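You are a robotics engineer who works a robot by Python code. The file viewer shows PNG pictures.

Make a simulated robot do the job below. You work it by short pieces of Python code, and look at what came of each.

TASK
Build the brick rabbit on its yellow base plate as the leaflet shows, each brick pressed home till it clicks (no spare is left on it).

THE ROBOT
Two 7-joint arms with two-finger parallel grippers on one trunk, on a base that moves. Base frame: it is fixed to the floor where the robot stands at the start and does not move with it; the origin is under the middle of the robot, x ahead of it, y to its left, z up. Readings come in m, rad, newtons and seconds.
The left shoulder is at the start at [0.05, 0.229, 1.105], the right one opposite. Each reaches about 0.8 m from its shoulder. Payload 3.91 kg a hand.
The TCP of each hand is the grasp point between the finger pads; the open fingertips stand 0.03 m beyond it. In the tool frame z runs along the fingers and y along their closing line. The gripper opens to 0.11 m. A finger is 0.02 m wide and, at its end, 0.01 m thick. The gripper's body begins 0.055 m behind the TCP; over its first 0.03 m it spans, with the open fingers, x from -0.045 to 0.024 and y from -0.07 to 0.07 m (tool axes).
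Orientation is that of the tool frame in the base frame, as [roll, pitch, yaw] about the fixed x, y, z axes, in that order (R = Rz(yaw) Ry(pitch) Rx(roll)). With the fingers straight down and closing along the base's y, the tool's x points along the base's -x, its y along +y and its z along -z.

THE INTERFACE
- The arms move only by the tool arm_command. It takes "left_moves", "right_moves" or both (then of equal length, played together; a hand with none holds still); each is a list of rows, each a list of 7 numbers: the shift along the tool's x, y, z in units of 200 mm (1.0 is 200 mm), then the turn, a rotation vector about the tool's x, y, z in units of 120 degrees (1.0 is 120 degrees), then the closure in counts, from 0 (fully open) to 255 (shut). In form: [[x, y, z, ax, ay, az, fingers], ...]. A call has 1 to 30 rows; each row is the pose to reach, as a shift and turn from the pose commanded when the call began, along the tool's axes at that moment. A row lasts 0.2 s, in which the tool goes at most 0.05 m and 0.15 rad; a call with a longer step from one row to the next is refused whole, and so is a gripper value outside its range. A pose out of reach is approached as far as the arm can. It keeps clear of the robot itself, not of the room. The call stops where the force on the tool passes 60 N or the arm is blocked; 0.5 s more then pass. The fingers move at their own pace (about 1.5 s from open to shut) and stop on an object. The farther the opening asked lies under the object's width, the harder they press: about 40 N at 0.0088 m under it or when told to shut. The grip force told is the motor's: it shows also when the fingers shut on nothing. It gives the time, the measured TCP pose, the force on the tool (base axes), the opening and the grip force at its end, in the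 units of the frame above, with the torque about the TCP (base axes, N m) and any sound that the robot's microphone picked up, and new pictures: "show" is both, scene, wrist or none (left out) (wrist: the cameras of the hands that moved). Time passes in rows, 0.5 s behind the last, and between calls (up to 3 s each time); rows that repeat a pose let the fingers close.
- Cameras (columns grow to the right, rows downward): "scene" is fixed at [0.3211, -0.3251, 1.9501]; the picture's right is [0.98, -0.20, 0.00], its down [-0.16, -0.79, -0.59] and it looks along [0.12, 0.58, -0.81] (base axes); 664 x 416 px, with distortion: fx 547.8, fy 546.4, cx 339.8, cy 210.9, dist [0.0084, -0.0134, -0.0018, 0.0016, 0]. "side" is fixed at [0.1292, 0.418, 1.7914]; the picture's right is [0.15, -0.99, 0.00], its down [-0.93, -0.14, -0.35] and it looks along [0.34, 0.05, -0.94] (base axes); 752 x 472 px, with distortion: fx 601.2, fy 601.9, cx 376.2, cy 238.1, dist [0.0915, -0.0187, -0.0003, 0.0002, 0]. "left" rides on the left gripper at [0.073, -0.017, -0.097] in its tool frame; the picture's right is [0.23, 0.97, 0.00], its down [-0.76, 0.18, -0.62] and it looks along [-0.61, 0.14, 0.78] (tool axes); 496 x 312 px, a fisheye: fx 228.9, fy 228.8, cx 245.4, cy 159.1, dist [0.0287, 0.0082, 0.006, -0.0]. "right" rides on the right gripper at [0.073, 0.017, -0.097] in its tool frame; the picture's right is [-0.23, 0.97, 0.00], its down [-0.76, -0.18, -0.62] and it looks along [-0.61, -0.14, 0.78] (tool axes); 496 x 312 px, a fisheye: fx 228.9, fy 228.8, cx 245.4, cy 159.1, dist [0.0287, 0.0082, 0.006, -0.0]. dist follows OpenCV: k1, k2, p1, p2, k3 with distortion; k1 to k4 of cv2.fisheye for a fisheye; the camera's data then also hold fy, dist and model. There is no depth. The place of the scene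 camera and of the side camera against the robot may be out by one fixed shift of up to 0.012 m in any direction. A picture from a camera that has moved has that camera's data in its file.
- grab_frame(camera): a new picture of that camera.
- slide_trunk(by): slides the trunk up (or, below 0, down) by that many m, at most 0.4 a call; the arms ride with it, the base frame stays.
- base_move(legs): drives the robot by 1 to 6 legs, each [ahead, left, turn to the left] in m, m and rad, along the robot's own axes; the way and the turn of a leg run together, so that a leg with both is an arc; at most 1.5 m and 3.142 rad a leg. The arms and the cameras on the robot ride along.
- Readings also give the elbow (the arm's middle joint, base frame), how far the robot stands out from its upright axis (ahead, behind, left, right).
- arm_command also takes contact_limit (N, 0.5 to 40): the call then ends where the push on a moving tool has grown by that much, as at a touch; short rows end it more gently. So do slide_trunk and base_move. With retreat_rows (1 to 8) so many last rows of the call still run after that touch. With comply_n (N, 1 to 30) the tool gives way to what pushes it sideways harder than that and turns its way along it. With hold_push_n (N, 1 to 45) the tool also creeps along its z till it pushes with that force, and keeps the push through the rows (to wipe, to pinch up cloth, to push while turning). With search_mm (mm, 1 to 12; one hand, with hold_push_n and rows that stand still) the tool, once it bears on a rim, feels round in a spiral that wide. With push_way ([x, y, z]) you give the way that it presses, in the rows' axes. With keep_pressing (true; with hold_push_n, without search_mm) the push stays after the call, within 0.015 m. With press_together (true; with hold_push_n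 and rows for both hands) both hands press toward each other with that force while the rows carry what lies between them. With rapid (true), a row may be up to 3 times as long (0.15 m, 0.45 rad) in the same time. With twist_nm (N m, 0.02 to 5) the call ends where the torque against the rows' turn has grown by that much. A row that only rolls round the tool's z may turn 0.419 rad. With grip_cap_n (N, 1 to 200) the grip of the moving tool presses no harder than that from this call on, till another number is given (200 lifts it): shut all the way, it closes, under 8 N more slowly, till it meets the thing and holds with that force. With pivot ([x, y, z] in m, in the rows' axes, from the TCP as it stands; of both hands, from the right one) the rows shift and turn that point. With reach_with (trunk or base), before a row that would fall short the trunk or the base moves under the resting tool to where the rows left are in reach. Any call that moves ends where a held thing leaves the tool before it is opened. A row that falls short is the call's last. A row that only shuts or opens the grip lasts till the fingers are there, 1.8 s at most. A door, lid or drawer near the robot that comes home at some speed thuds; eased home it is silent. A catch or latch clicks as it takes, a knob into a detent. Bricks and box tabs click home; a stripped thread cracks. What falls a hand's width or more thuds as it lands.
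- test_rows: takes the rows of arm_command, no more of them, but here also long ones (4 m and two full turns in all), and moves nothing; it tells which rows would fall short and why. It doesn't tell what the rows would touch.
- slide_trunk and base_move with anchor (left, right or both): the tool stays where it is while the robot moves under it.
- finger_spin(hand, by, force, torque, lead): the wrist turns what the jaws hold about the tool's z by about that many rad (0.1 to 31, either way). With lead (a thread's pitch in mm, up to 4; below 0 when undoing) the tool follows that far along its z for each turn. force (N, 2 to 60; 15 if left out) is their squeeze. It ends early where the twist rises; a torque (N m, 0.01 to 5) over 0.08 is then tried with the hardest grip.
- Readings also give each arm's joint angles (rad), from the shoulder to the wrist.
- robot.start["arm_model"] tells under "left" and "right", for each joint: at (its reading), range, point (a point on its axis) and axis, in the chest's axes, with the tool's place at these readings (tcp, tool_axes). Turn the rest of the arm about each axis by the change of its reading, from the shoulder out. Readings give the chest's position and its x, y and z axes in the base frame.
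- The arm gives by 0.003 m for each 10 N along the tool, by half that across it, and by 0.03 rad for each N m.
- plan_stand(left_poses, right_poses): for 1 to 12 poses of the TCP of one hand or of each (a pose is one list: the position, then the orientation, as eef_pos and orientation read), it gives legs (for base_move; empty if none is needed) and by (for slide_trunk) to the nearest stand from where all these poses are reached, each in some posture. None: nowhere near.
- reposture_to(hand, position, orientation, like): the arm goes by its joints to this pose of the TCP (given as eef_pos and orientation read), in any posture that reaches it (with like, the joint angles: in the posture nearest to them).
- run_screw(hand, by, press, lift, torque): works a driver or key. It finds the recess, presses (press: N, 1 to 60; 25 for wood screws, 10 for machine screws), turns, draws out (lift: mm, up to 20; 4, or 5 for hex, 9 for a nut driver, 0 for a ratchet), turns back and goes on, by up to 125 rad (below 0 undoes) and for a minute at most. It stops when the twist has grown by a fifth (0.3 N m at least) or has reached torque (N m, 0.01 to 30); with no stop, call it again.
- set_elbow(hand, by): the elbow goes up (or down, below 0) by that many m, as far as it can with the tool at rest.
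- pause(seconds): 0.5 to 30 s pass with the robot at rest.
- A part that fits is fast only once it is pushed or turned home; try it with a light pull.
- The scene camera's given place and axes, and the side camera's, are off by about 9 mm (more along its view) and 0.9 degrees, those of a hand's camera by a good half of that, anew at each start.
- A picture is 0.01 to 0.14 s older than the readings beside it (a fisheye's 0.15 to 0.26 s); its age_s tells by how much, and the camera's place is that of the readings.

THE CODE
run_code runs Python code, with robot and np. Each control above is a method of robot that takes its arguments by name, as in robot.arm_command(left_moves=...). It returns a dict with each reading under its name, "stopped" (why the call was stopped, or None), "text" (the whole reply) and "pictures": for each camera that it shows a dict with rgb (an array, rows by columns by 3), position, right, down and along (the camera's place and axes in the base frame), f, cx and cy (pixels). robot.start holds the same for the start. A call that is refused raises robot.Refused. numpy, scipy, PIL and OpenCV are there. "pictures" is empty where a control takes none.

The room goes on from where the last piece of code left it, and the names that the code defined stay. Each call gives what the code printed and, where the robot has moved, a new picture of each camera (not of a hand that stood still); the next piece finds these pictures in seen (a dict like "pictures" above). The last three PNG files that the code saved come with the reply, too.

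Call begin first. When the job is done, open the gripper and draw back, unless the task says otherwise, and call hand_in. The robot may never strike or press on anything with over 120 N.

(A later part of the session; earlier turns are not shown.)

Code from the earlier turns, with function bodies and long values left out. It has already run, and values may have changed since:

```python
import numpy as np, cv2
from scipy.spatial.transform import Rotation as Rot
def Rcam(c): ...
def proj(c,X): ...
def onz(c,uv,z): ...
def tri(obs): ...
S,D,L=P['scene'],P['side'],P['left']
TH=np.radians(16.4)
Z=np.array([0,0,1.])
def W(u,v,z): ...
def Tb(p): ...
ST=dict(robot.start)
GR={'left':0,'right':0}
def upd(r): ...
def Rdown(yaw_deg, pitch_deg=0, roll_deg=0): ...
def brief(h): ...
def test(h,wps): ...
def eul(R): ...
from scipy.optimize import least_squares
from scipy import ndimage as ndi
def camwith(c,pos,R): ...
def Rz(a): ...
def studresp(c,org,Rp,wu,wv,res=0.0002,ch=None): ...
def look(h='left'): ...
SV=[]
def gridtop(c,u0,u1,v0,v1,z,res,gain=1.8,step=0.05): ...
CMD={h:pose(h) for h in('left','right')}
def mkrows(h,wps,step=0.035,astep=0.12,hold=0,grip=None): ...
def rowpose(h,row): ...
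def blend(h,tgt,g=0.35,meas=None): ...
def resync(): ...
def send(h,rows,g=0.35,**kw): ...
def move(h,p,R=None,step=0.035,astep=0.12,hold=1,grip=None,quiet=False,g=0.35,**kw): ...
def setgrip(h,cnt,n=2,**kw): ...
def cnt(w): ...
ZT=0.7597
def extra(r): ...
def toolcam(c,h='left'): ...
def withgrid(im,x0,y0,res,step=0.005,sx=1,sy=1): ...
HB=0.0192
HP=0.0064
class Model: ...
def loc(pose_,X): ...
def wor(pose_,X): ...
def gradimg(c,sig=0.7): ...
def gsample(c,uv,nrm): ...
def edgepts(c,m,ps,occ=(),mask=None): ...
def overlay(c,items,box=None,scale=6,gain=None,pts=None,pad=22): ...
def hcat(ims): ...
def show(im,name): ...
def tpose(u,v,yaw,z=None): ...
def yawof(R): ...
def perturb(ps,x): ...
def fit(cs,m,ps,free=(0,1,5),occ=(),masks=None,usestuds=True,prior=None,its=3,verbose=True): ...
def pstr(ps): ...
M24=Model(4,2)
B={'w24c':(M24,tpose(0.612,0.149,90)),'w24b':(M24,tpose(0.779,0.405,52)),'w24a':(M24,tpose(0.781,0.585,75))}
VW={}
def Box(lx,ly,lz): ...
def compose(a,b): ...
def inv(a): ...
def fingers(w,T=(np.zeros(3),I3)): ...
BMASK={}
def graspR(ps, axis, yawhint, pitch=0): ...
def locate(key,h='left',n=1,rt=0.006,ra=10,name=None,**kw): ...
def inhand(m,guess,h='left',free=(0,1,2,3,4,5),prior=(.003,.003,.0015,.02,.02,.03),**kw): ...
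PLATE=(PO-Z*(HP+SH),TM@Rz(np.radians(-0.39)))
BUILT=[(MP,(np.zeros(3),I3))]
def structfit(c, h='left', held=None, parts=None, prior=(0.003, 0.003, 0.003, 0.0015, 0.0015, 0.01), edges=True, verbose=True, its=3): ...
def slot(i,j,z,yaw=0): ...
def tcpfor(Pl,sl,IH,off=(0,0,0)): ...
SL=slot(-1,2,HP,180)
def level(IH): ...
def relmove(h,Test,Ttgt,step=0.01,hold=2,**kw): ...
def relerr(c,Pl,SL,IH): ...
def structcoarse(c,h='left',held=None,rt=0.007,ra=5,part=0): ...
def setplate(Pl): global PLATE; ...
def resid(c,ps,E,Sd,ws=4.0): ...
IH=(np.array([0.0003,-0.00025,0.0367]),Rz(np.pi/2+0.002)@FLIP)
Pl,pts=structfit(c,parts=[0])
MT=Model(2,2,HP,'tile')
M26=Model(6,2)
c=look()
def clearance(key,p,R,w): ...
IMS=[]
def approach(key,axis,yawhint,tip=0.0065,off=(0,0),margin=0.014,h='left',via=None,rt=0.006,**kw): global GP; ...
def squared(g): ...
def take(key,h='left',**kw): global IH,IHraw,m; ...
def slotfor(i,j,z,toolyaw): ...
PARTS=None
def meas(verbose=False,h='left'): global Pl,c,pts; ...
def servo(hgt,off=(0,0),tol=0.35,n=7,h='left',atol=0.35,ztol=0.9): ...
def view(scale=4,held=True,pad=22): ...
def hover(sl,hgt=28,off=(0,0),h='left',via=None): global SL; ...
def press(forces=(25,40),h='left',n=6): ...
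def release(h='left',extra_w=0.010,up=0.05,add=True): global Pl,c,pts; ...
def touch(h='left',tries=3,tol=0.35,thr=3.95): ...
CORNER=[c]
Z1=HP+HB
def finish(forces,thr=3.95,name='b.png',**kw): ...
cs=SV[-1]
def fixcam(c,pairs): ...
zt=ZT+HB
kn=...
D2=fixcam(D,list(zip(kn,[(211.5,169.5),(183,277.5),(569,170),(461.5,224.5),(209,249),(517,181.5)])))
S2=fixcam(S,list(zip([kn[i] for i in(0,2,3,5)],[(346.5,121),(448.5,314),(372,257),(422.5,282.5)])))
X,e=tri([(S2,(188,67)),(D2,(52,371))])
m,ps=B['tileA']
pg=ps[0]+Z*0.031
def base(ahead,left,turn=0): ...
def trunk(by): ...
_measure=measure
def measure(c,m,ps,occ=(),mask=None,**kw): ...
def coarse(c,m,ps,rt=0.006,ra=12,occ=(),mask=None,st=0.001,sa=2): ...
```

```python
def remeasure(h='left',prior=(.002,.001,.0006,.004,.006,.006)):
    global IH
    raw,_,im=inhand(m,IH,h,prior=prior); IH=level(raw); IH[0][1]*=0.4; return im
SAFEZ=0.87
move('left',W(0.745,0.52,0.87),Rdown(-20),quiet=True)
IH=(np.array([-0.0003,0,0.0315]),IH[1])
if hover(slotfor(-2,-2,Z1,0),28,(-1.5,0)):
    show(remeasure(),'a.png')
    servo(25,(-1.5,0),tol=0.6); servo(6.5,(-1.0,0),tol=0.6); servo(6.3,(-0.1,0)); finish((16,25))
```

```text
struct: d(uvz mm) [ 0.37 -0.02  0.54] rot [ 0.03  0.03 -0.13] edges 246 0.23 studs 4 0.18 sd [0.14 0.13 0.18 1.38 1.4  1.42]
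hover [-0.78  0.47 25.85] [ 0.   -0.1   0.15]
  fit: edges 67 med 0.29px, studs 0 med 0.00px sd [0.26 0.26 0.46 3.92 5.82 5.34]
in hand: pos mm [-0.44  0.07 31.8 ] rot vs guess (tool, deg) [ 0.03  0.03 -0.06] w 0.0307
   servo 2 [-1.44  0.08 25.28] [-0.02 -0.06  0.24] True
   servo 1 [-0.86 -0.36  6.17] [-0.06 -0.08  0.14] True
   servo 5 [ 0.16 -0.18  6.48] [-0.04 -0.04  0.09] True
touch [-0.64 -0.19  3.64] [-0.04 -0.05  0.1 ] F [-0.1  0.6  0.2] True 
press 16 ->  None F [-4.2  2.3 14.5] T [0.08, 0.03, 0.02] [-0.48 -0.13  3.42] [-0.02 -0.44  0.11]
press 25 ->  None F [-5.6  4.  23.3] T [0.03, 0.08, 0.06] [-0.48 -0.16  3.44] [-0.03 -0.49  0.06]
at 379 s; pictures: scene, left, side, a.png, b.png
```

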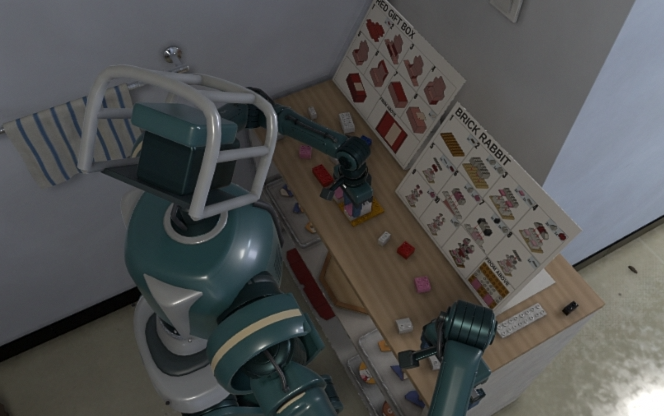

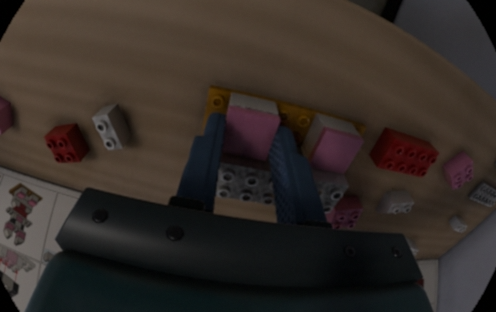

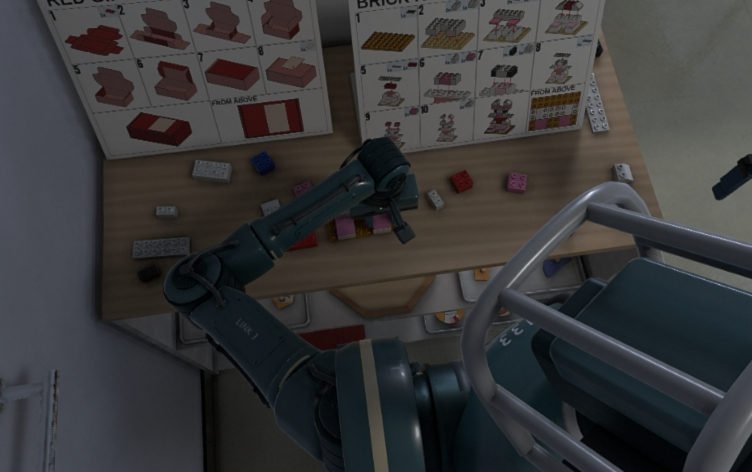

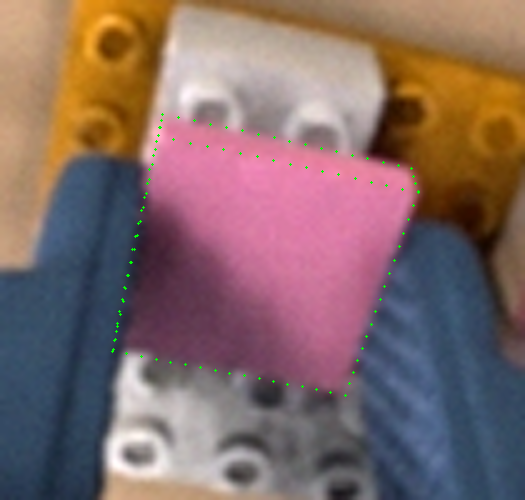

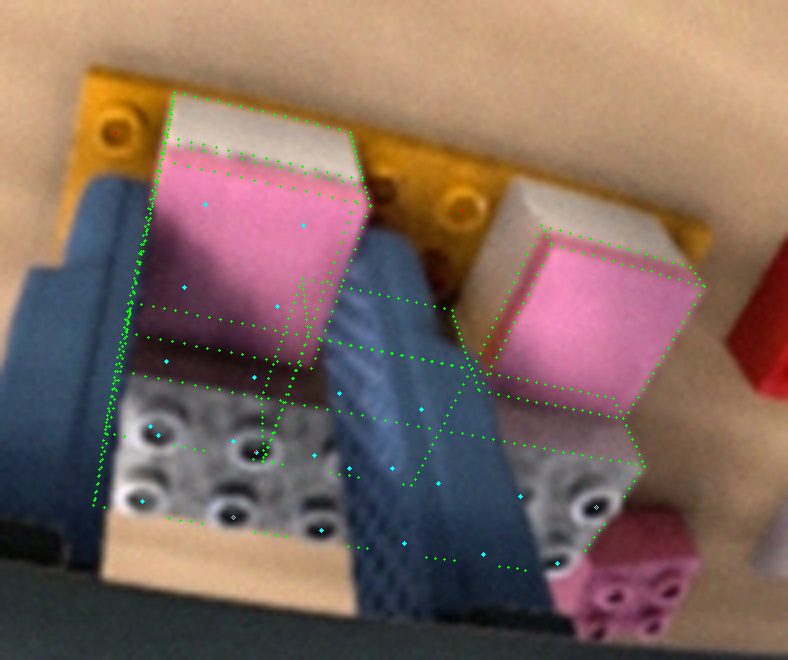

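```python
def unload(h='left',up=0.0025):
    r=send(h,[[0,0,0,0,0,0,float(GR[h])]]*6,hold_push_n=2)
    move(h,CMD[h][0]+Z*up,step=0.0015,hold=2,quiet=True,g=0)
unload(); remeasure()
servo(5.3,(0.4,0),tol=0.3,ztol=0.6)
e=touch(tries=1)
if e[0]>-0.1:
    if press((16,22)): release()
show(view(held=False),'b.png')
```

```text
fit: edges 60 med 0.20px, studs 0 med 0.00px sd [0.14 0.24 0.42 3.93 5.82 5.36]
in hand: pos mm [ 0.91 -0.6  31.43] rot vs guess (tool, deg) [-0.03 -0.05 -0.03] w 0.0307
   servo 6 [-0.4  -0.03  5.07] [-0.02 -0.09 -0.24] False
touch [ 2.48 -0.45  3.12] [ 0.   -0.07  0.82] F [ 0.2  0.1 -0.3] True 
press 16 -> heard: click None F [-3.8  2.2 17.1] T [0.04, 0.15, 0.01] [-0.9  -0.14 -0.15] [-0.05 -0.27 -0.02]
eased [0.1 0.2 2.3] 
  struct: d(uvz mm) [ 1.64 -0.24 -0.34] rot [ 0.03 -0.02 -0.05] edges 224 0.22 studs 0 0.00 sd [0.27 0.18 0.25 1.41 1.39 3.23]
plate uvz [0.6694 0.3256 0.7596] yaw 1.48
at 398 s; pictures: scene, left, side, b.png
```

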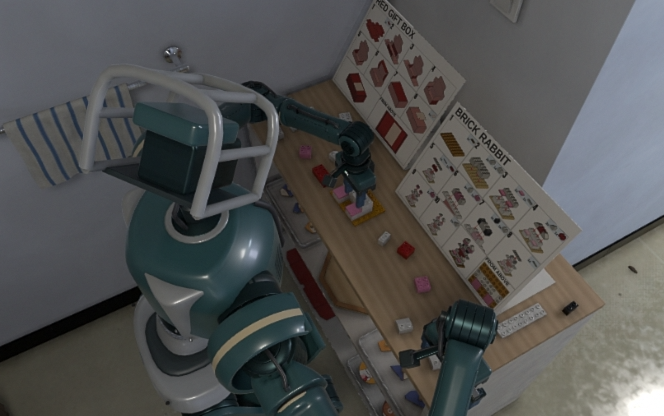

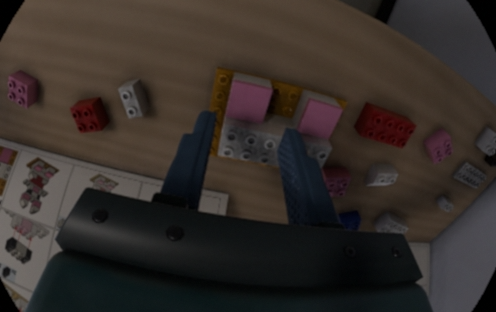

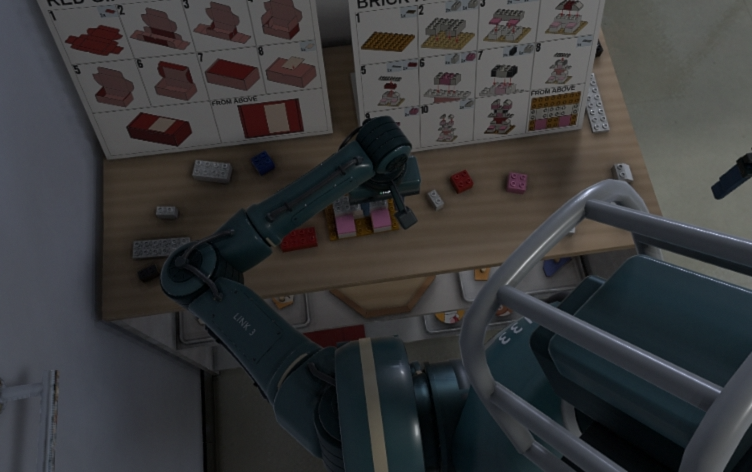

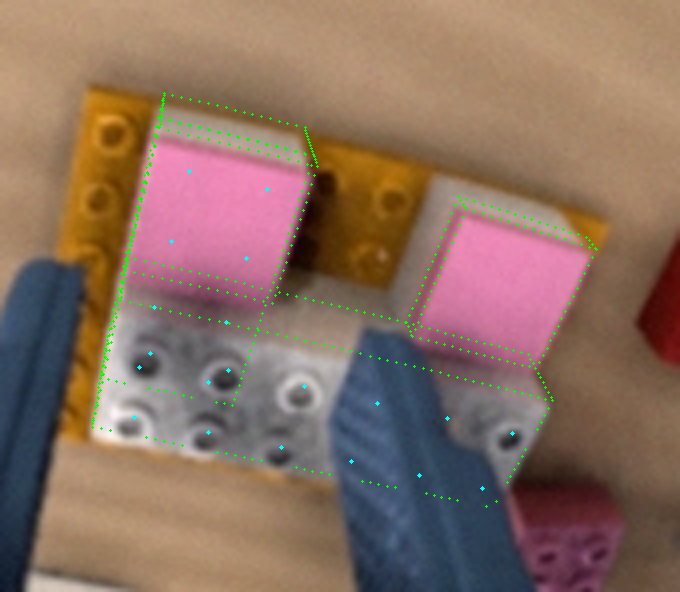

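```python
def visstuds(c,Pl,occ0,h='left',parts=None,mg=0.004):
    allp=[(mm,compose(Pl,p)) for mm,p in BUILT]; out=[]
    for k,(mm,p) in enumerate(allp):
        if not len(mm.studs) or (parts is not None and k not in parts): continue
        ok=np.ones(len(mm.studs),bool)
        for dx,dy in((0,0),(mg,0),(-mg,0),(0,mg),(0,-mg)):
            X=wor(p,mm.studs+[dx,dy,0])
            for mo,po in occ0+[a for i,a in enumerate(allp) if i!=k]: ok&=~mo.blocked(loc(po,X),loc(po,c['position']),eps=-0.0003)
            q=proj(c,X).round().astype(int); ok&=(q[:,1]>4)&(q[:,0]>4)&(q[:,0]<490)&~BMASK[h][np.clip(q[:,1],0,311),np.clip(q[:,0],0,495)]
        if ok.any(): out.append((k,wor(BUILT[k][1],mm.studs[ok])))
    return out
def structcoarse(c,h='left',held=None,rt=0.006,ra=4,parts=None):
    T=c['tcpe']; occ=fingers(ST[h+'_grip_width']+0.001,T)+([(held[0],compose(T,held[1]))] if held else [])
    vs=visstuds(c,PLATE,occ,h,parts)
    if not vs: return PLATE,0
    Xs=np.vstack([x for k,x in vs]); wu,wv,res=0.13,0.17,0.0002; maps={}
    for z in np.unique(Xs[:,2].round(4)): maps[z]=np.clip(studresp(c,wor(PLATE,np.array([0,0,z])),PLATE[1],wu,wv,res)[0],-0.3,0.45)
    g=np.arange(-rt,rt+1e-9,0.0005); sh=np.array([[a,b,0] for a in g for b in g]); best=(-9,)
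    for a in np.arange(-ra,ra+1e-9,0.5):
        X=(Xs@Rz(np.radians(a)).T)[None]+sh[:,None]; s=np.zeros(len(sh))
        ii=((wu/2-X[...,0])/res).round().astype(int); jj=((wv/2-X[...,1])/res).round().astype(int)
        for z,rs in maps.items():
            k=Xs[:,2].round(4)==z; s+=rs[ii[:,k],jj[:,k]].sum(1)
        s=s/len(Xs)-0.003*abs(a)-np.linalg.norm(sh,axis=1)*4; k=s.argmax()
        if s[k]>best[0]: best=(s[k],np.r_[sh[k],0,0,np.radians(a)])
    return perturb(PLATE,best[1]),len(Xs)
def track(c,h='left',held=None,verbose=False):
    Pc,n=structcoarse(c,h,held,parts=PARTS)
    if n>=3: setplate(Pc)
    Pl,pts=structfit(c,h,held=held,verbose=verbose,its=2,parts=PARTS); setplate(Pl)
    if len(pts)<3: print('   (only %d studs of %d)'%(len(pts),n))
    return Pl,pts
def meas(verbose=False,h='left'):
    global c,Pl,pts
    c=look(h); Pl,pts=track(c,h,(m,IH),verbose); return relerr(c,Pl,SL,IH)
def release(h='left',extra_w=0.010,up=0.05,add=True):
    global c,Pl,pts
    r=send(h,[[0,0,0,0,0,0,float(GR[h])]]*6,hold_push_n=2); print('eased',Tb(ST[h+'_ft_force']).round(1),extra(r))
    r=setgrip(h,cnt(ST[h+'_grip_width']+0.0015+extra_w),2); 
    if extra(r): print(extra(r))
    resync(); r=move(h,CMD[h][0]+Z*up,step=0.01,hold=2,quiet=True)
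    if add: BUILT.append((m,SL))
    c=look(h); Pl,pts=track(c,h,None,True); print('plate',pstr(PLATE))
move('left',W(0.67,0.33,0.89),Rdown(0),grip=0,hold=6,quiet=True)
c=look(); Pl,pts=track(c,verbose=True); print(pstr(PLATE))
show(view(held=False,scale=5,pad=30),'a.png')
```

```text
struct: d(uvz mm) [-0.46 -0.09  1.  ] rot [0.14 0.1  0.29] edges 595 0.40 studs 24 0.10 sd [0.12 0.11 0.13 1.   0.99 0.81]
uvz [0.6715 0.3251 0.7596] yaw 2.27
at 401 s; pictures: scene, left, side, a.png
```

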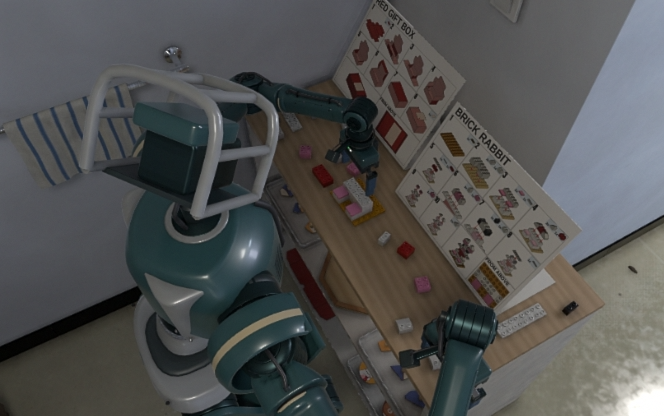

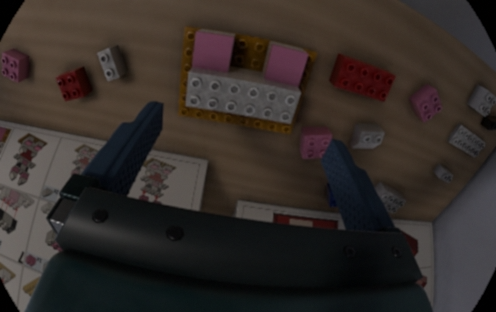

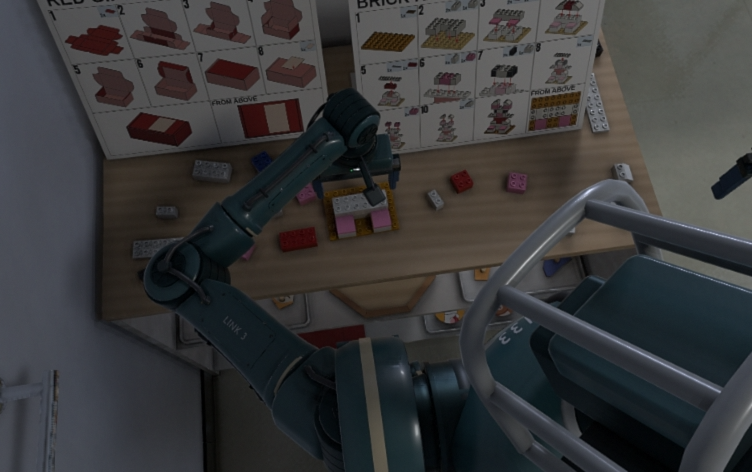

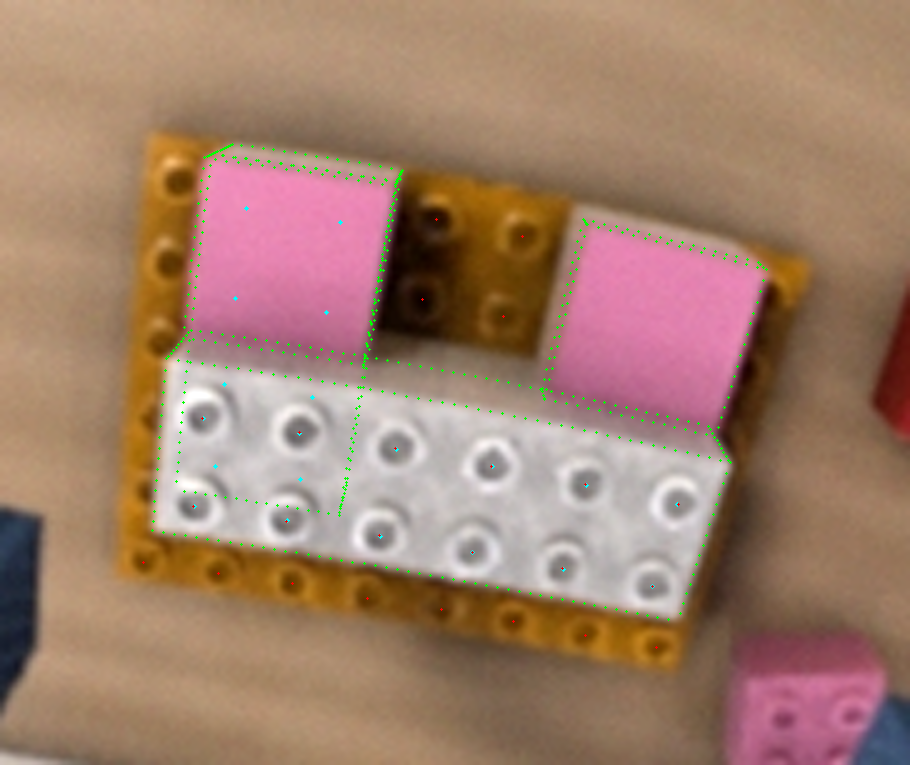

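```python
Z2=Z1+HB; SAFEZ=0.88
if approach('slopeA','y',14,off=(-0.001,0)):
    take('slopeA')
show(hcat(IMS),'a.png')
```

```text
clear [(np.float64(12.8), 'p22A'), (np.float64(38.5), 'p22B')] yaw 14.0
  fit: edges 93 med 0.30px, studs 2 med 0.14px sd [0.09 0.08 8.1 ]
slopeA uvz [0.6949 0.4858 0.7597] yaw 14.08
  fit: edges 87 med 0.28px, studs 2 med 0.12px sd [0.08 0.08 7.78]
slopeA uvz [0.6952 0.4856 0.7597] yaw 13.72
  fit: edges 77 med 0.30px, studs 2 med 0.18px sd [0.07 0.07 6.63]
slopeA uvz [0.6953 0.4856 0.7597] yaw 13.44
grasp offset (tool mm) [ 1.03 -0.42  0.46] left uvz [0.6953 0.4856 0.7962] F(uvz) [-0.3 -0.2 -0.2] w 0.0459 gf 0.1 elbow [0.43 0.62 1.02]
  fit: edges 76 med 0.31px, studs 2 med 0.24px sd [0.08 0.07 7.12]
slopeA uvz [0.6963 0.4849 0.7597] yaw 13.06
grasp offset (tool mm) [0.15 0.24 0.74]
left uvz [0.6957 0.4843 0.7973] F(uvz) [ 0.1 -0.2  2.2] w 0.0303 gf 39.9 elbow [0.43 0.62 1.02] 
expected [-0.91  0.   37.24]
  fit: edges 50 med 0.20px, studs 2 med 0.25px sd [0.25 0.14 0.55 3.56 5.77 5.87]
in hand: pos mm [-0.7  -0.37 37.18] rot vs guess (tool, deg) [-0.19 -0.1   0.48] w 0.0303
at 412 s; pictures: scene, left, side, a.png
```

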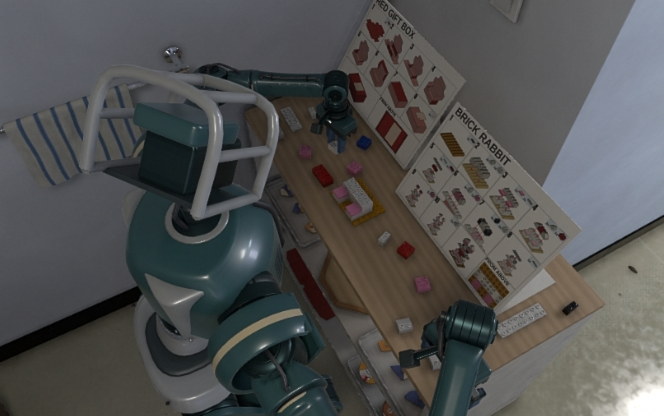

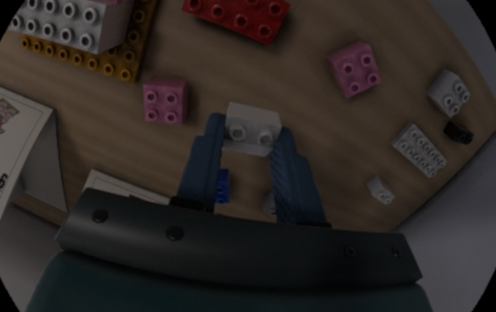

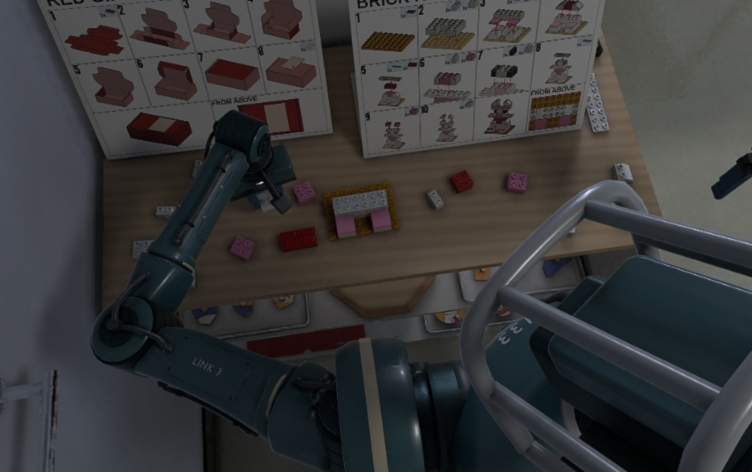

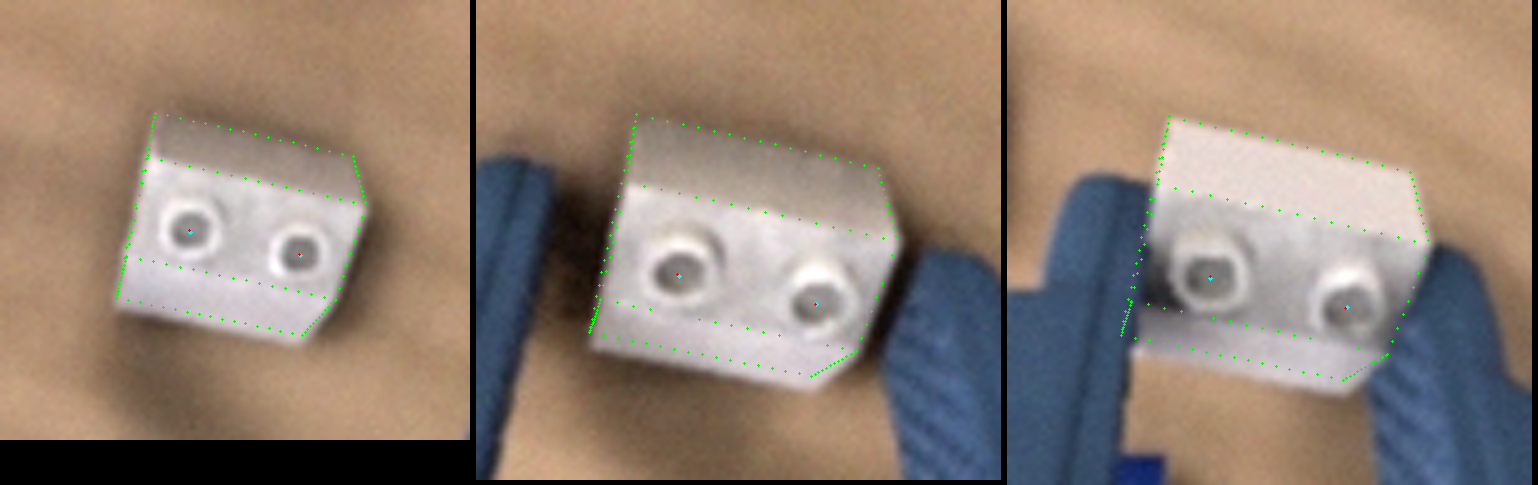

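```python
SLIP=0.0064; MS=Model(2,2,HB,'slope'); m=MS
for k in ('slopeB','slopeC','slopeD'): B[k]=(MS,B[k][1])
show(remeasure(prior=(.002,.001,.001,.004,.006,.006)),'a.png')
sl=slotfor(0,2,Z2,90); print('slope falls toward plate axis',sl[1][:,0].round())
def touch(h='left',tries=4,tol=0.35,thr=4.3,lat=0.5,off=(0,0)):
    for i in range(tries):
        r=send(h,mkrows(h,[(CMD[h][0]-Z*0.008,None)],step=0.0007),g=0,contact_limit=4)
        e,a=meas(h=h); print('touch',e.round(2),a.round(2),'F',Tb(ST[h+'_ft_force']).round(1),bool(r['stopped']),extra(r))
        if (e[2]<thr and np.abs(e[:2]-off).max()<lat) or i==tries-1: return e
        move(h,CMD[h][0]+Z*0.0022,step=0.002,hold=1,quiet=True,g=0); servo(5.6,np.array(off)-0.3*np.clip(e[:2]-off,-0.8,0.8),tol=tol,h=h,n=5)
def finish(forces,name='b.png',off=(0,0),**kw):
    e=touch(off=np.array(off))
    if e[2]<4.3 and np.abs(e[:2]-off).max()<0.7:
        if press(forces): release(**kw); show(view(held=False),name); return True
    show(view(),name); return False
if hover(sl,20):
    servo(12,tol=0.6); servo(6.0); finish((16,22))
```

```text
fit: edges 69 med 0.20px, studs 2 med 0.22px sd [0.23 0.13 0.41 3.49 3.83 4.75]
in hand: pos mm [-0.53 -0.49 36.55] rot vs guess (tool, deg) [-0.18 -0.48  0.21] w 0.0303
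slope falls toward plate axis [0. 1. 0.]
  struct: d(uvz mm) [0.01 0.11 0.56] rot [-0.05  0.03 -0.04] edges 323 0.20 studs 21 0.11 sd [0.09 0.07 0.12 0.97 0.97 0.72]
hover [-0.62  0.69 19.06] [ 0.15 -0.11 -0.26]
   servo 1 [ 0.38  0.04 11.75] [ 0.13 -0.15  0.25] True
   servo 6 [0.56 0.49 6.45] [ 0.13 -0.11  0.26] False
touch [0.14 0.43 3.15] [ 0.17 -0.1  -0.41] F [ 0.3 -0.7 -0.8] True 
press 16 -> heard: click None F [-3.2  2.3 16.8] T [0.01, 0.17, -0.01] [ 0.13  0.41 -0.02] [ 0.13 -0.22 -0.4 ]
eased [-0.1 -0.2  1.2] 
  struct: d(uvz mm) [-0.09 -0.45  0.77] rot [-0.08  0.06 -0.07] edges 439 0.29 studs 25 0.11 sd [0.1  0.1  0.13 0.96 0.92 0.74]
plate uvz [0.6712 0.3243 0.7596] yaw 2.77
at 436 s; pictures: scene, left, side, a.png, b.png
```

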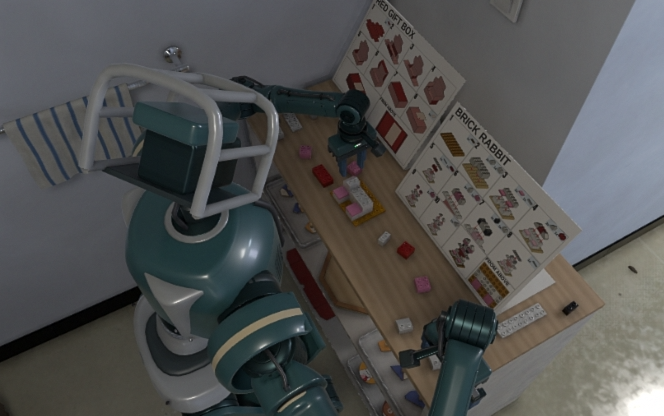

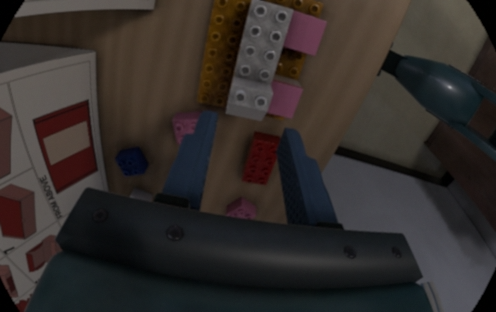

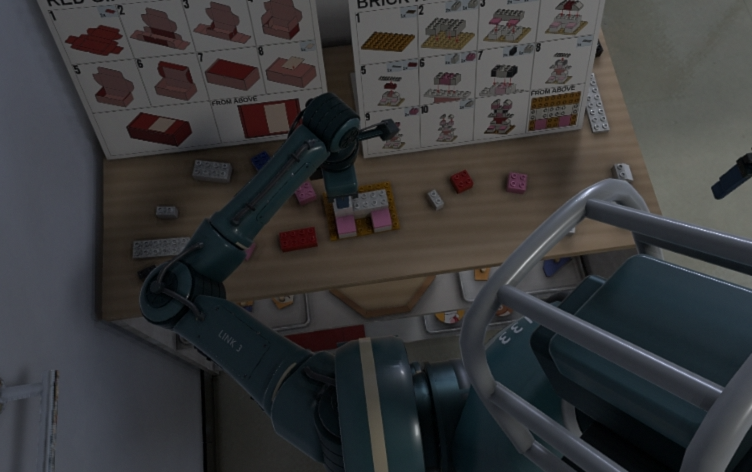

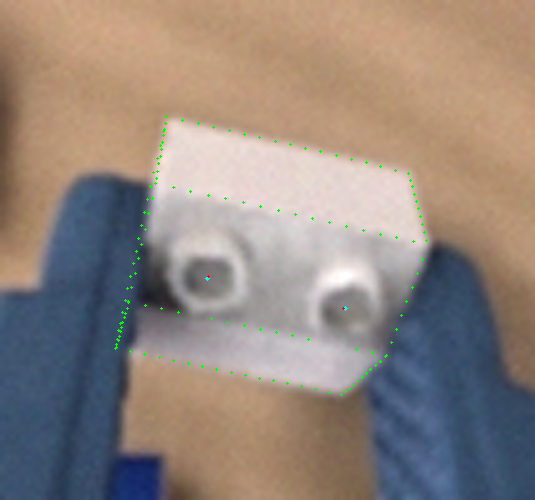

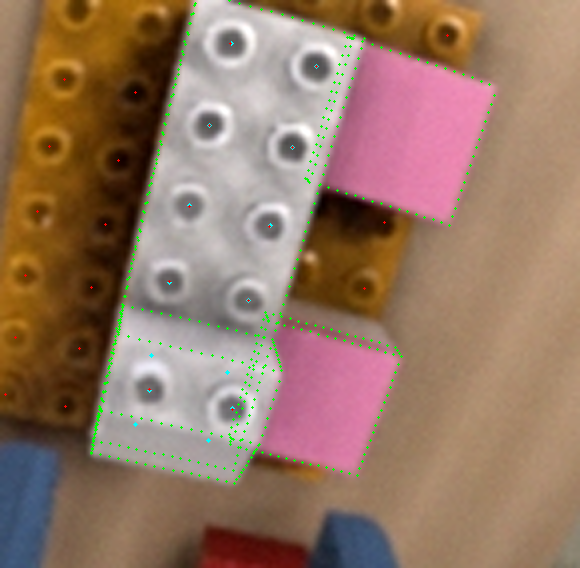

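```python
XB=0.00025
def take(key,h='left',**kw):
    global IH,m,IHraw
    m=B[key][0]; r=setgrip(h,255,3); print(brief(h),extra(r))
    move(h,CMD[h][0]+Z*0.045,step=0.012,quiet=True)
    g=squared(GP); print('expected',(g[0]*1000).round(2))
    IHraw,c,im=inhand(m,g,h,prior=(.002,.002,.001,.004,.006,.006),**kw); IMS.append(im)
    IH=level(IHraw); IH[0][1]*=0.4; IH[0][0]+=XB; del B[key]
move('left',W(0.67,0.33,0.90),Rdown(60),quiet=True)
base(0,-0.10)
if approach('r22','y',17):
    take('r22'); show(hcat(IMS),'a.png')
    if hover(slotfor(0,0,Z2,90),28,(0,-1.5)):
        servo(25,(0,-1.5),tol=0.6); servo(6.5,(0,-1.0),tol=0.6); servo(6.0,(0,-0.2)); finish((16,22))
else: show(hcat(IMS),'a.png')
```

```text
base None  [0.2257 0.0401] -0.5
clear [(np.float64(17.3), 'w12B'), (np.float64(48.9), 'p22C')] yaw 17.0
  fit: edges 112 med 0.30px, studs 4 med 0.08px sd [0.07 0.05 5.08]
r22 uvz [0.6994 0.1331 0.7597] yaw 17.72
  fit: edges 98 med 0.25px, studs 4 med 0.12px sd [0.06 0.05 4.87]
r22 uvz [0.7003 0.1323 0.7597] yaw 17.67
  fit: edges 103 med 0.30px, studs 4 med 0.16px sd [0.06 0.04 4.11]
r22 uvz [0.7004 0.1324 0.7597] yaw 17.76
grasp offset (tool mm) [ 0.19 -0.45  0.68] left uvz [0.7004 0.1325 0.797 ] F(uvz) [-0.1 -0.3 -0.4] w 0.0455 gf 0.1 elbow [0.53 0.38 0.99]
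left uvz [0.7004 0.1325 0.797 ] F(uvz) [ 0.2  0.6 -0.2] w 0.0305 gf 39.8 elbow [0.53 0.38 0.99] 
expected [ 0.26  0.   37.18]
  fit: edges 57 med 0.21px, studs 4 med 0.14px sd [0.21 0.12 0.37 3.7  4.52 3.87]
in hand: pos mm [-0.09 -0.44 37.48] rot vs guess (tool, deg) [-0.05 -0.42  0.05] w 0.0305
  struct: d(uvz mm) [-0.27  0.23 -0.25] rot [-0.05 -0.01 -0.06] edges 310 0.34 studs 20 0.08 sd [0.11 0.1  0.16 1.1  1.1  0.85]
hover [ 0.72 -1.18 26.97] [-0.07 -0.05  0.22]
   servo 2 [-0.56 -1.54 24.8 ] [-0.11 -0.06  0.19] True
   servo 1 [-0.19 -1.43  7.32] [ 0.2   0.07 -0.13] True
   servo 3 [-0.12 -0.26  5.81] [ 0.01 -0.32 -0.1 ] True
touch [-0.19 -0.22  3.05] [-0.02 -0.36 -0.11] F [-0.4  0.5 -0.2] True 
press 16 ->  None F [-3.   0.3 15.1] T [0.11, 0.25, 0.04] [-0.11 -0.13  2.91] [ 0.12 -0.13  0.09]
press 22 ->  None F [-3.1  1.2 21.8] T [0.12, 0.41, 0.0] [ 0.02 -0.23  3.12] [ 0.3  -0.12  0.1 ]
at 470 s; pictures: scene, right, left, side, a.png, b.png
```

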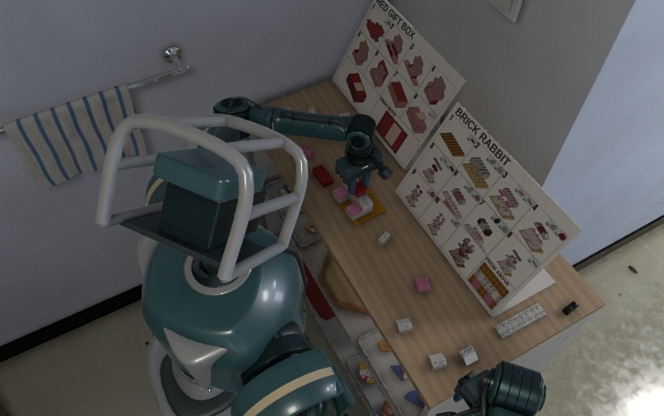

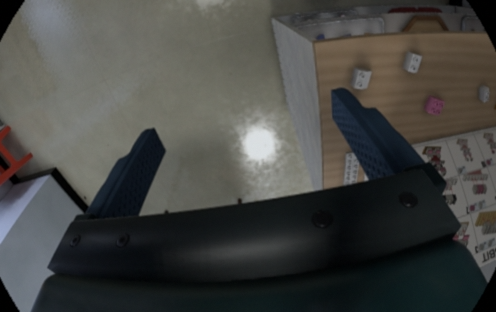

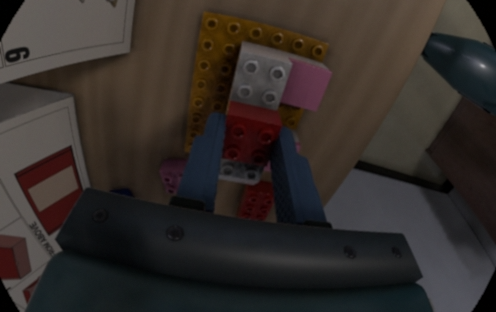

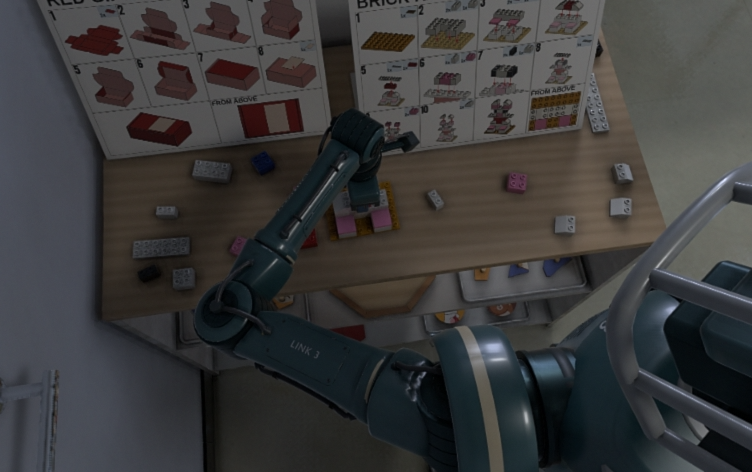

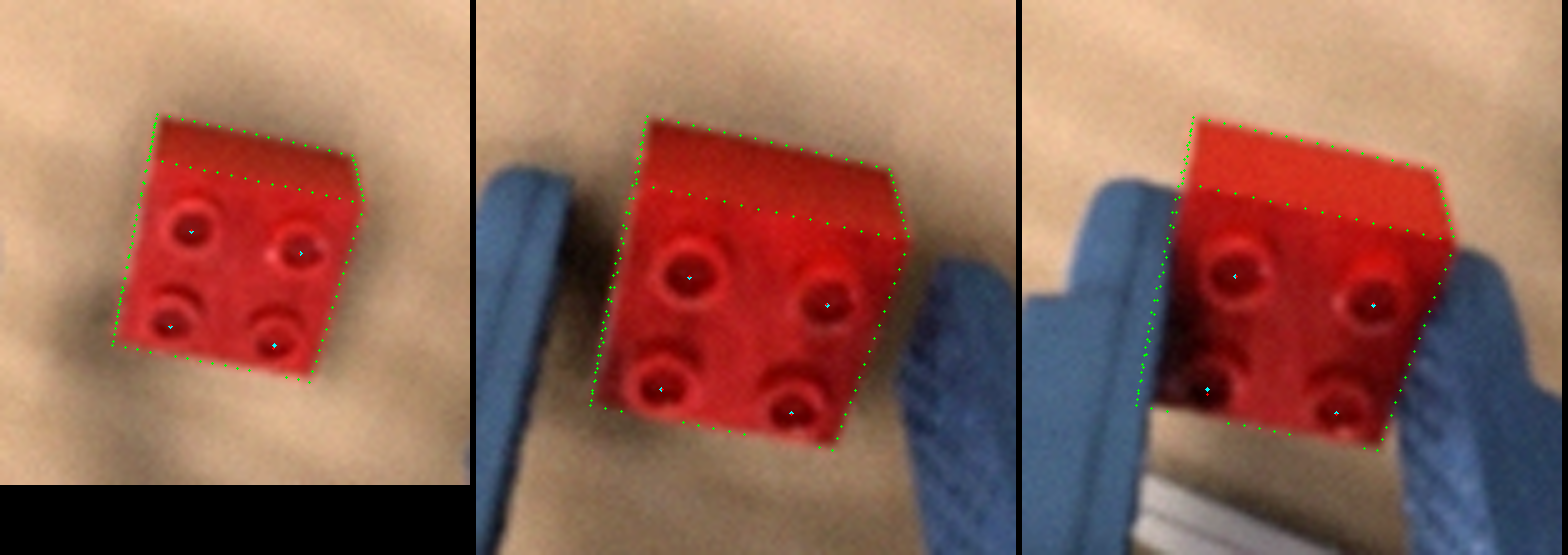

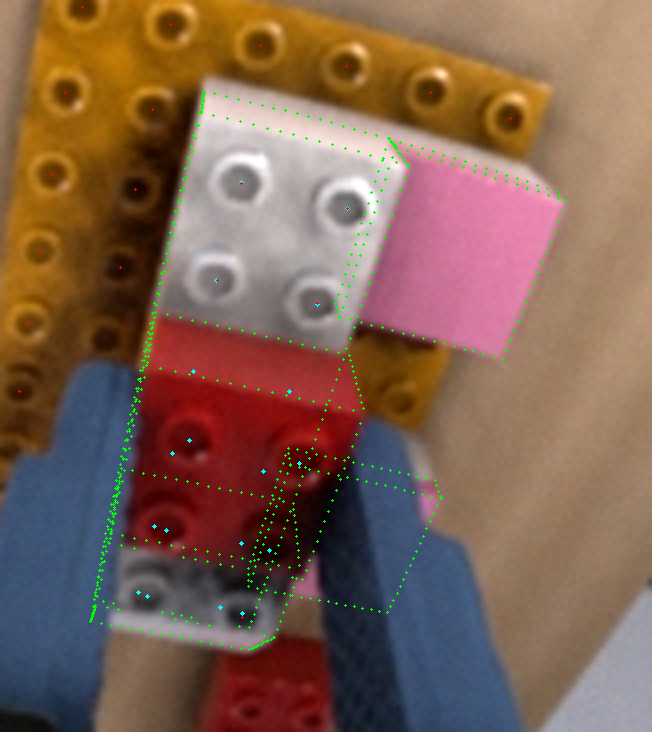

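```python
unload(up=0.002)
servo(4.8,(0,0.45),tol=0.3,ztol=0.7)
finish((16,22),off=(0,0.4))
```

```text
servo 6 [-0.17 -0.23  5.34] [-0.19 -0.18 -0.01] False
touch [-0.26 -0.11  3.02] [-0.19 -0.17  0.  ] F [-0.1 -0.3 -0.3] True 
   servo 4 [0.52 0.52 5.36] [-0.17 -0.02  0.29] False
touch [-0.02  0.98  1.93] [-0.14  0.03 -0.03] F [-0.2 -0.2 -1.6] True 
   servo 4 [-0.02  0.99  1.88] [-0.14 -0.09 -0.01] False
touch [-0.01  0.96  1.94] [-0.09 -0.06  0.01] F [ 0.1 -0.   1. ] True 
   servo 4 [-0.04  1.02  1.82] [-0.13 -0.06  0.03] False
touch [-0.02  0.97  1.97] [-0.11 -0.07  0.01] F [-0.5 -0.8 -1.3] True 
press 16 -> heard: click None F [-2.1  1.3 15.9] T [-0.02, 0.18, -0.03] [ 0.03  1.   -1.33] [-0.15 -0.21  0.05]
eased [-0.4 -0.7  0.8] 
  struct: d(uvz mm) [ 0.23 -0.3   0.64] rot [-0.03  0.14  0.04] edges 416 0.31 studs 27 0.11 sd [0.1  0.11 0.14 0.98 0.93 0.81]
plate uvz [0.6665 0.3288 0.7596] yaw 2.96
at 516 s; pictures: scene, left, side, b.png
```

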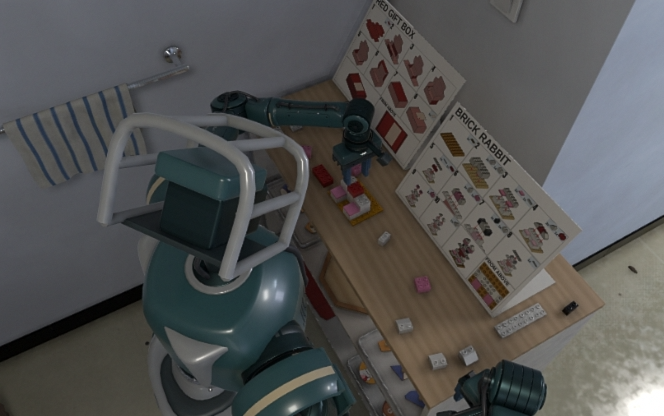

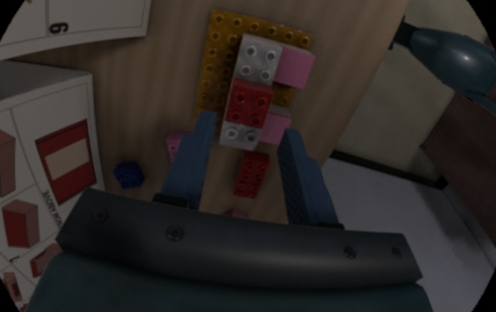

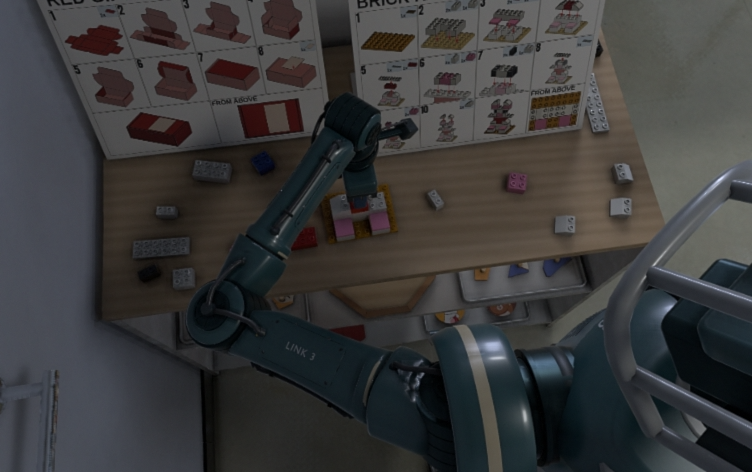

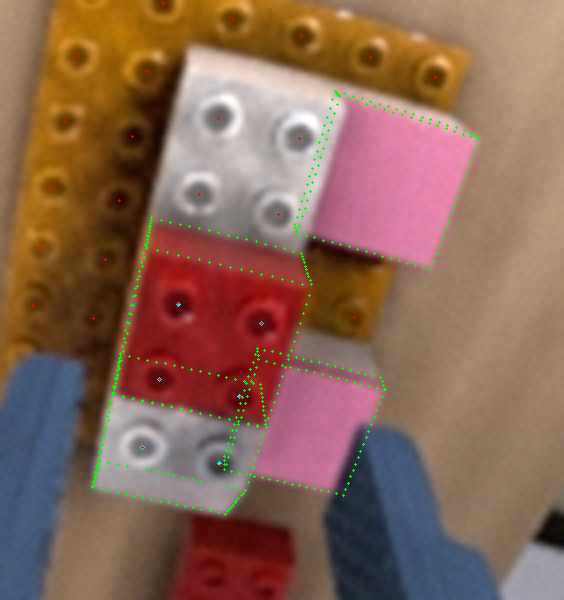

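```python
move('left',W(0.64,0.44,0.885),Rdown(60),grip=0,hold=6,quiet=True)
move('left',W(0.64,0.48,0.85),Rdown(60),hold=2,quiet=True)
ct1=look()
GAM=0.5
def gradimg(c,sig=0.7):
    if c.get('Gk')!=GAM:
        im=(c['rgb'].astype(float)+2)**GAM
        G=np.stack([np.stack([ndi.gaussian_filter(im[...,k],sig,order=o) for k in range(3)],-1) for o in((0,1),(1,0))],-1)
        # scale to the old units with a smooth local factor, so that peak places are set by GAM alone
        loc_=ndi.gaussian_filter(c['rgb'].astype(float).mean(2)+8,8)
        c['G']=(G*(0.5*loc_**-0.5/(GAM*loc_**(GAM-1)))[...,None,None]).astype(np.float32); c['Gk']=GAM
    return c['G']
occ=fingers(0.11,ct1['tcpe'])
for k in ('r24','p22B','p22A'):
    mm,ps=B[k]; ps=coarse(ct1,mm,ps,0.006,10,occ,BMASK['left']); B[k]=(mm,fit(ct1,mm,ps,occ=occ,masks=[BMASK['left']],verbose=False)[0]); print(k,pstr(B[k][1]))
for GAM in (0.5,1.0,1.6,2.2):
    out=[]
    for nm,cc,mm,ps in [('r24',ct1,*B['r24']),('p22B',ct1,*B['p22B']),('w24c',VW['w24c'],M24,tpose(0.6117,0.1485,90.9)),('w24b',VW['w24b'],M24,tpose(0.7822,0.4059,51.07)),('w26',CORNER[0],M26,tpose(0.6914,-0.0637,-34.88)),('w22B',SV[-1],*B['w22B'])]:
        ps,Ms=fit(cc,mm,ps,free=(0,1,2,5),prior=(1,1,.001,1,1,1),verbose=False); E=Ms[0][0]
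        q=proj(cc,wor(ps,E[0])); ctr=proj(cc,wor(ps,np.array([0,0,mm.h/2]))); sg=np.sign(((q-ctr)*E[2]).sum(1))
        out.append('%s dz %.2f grow %.2f'%(nm,(ps[0][2]-ZT)*1000,np.median(((E[1]-q)*E[2]).sum(1)*sg)))
    print(GAM,out)
```

```text
r24 uvz [0.6284 0.4419 0.7597] yaw 92.58
p22B uvz [0.6256 0.5416 0.7597] yaw -32.23
p22A uvz [0.7175 0.4215 0.7597] yaw 17.16
numpy/_core/fromnumeric.py:3860: RuntimeWarning: Mean of empty slice.
  return _methods._mean(a, axis=axis, dtype=dtype,
numpy/_core/_methods.py:144: RuntimeWarning: invalid value encountered in scalar divide
  ret = ret.dtype.type(ret / rcount)
0.5 ['r24 dz -1.69 grow -0.29', 'p22B dz -0.70 grow -0.20', 'w24c dz -0.16 grow -0.10', 'w24b dz 0.35 grow -0.00', 'w26 dz 0.00 grow nan', 'w22B dz -0.35 grow -0.09']
1.0 ['r24 dz -0.82 grow -0.20', 'p22B dz -0.82 grow -0.30', 'w24c dz -0.36 grow -0.10', 'w24b dz -0.01 grow -0.10', 'w26 dz 0.00 grow nan', 'w22B dz -0.69 grow -0.10']
1.6 ['r24 dz 0.17 grow -0.21', 'p22B dz -0.81 grow -0.31', 'w24c dz -0.55 grow -0.20', 'w24b dz -0.40 grow -0.10', 'w26 dz 0.00 grow nan', 'w22B dz -1.00 grow -0.10']
2.2 ['r24 dz 0.59 grow -0.11', 'p22B dz -0.78 grow -0.40', 'w24c dz -0.71 grow -0.20', 'w24b dz -0.75 grow -0.20', 'w26 dz 0.00 grow nan', 'w22B dz -1.25 grow -0.20']
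at 521 s; pictures: scene, left, side
```

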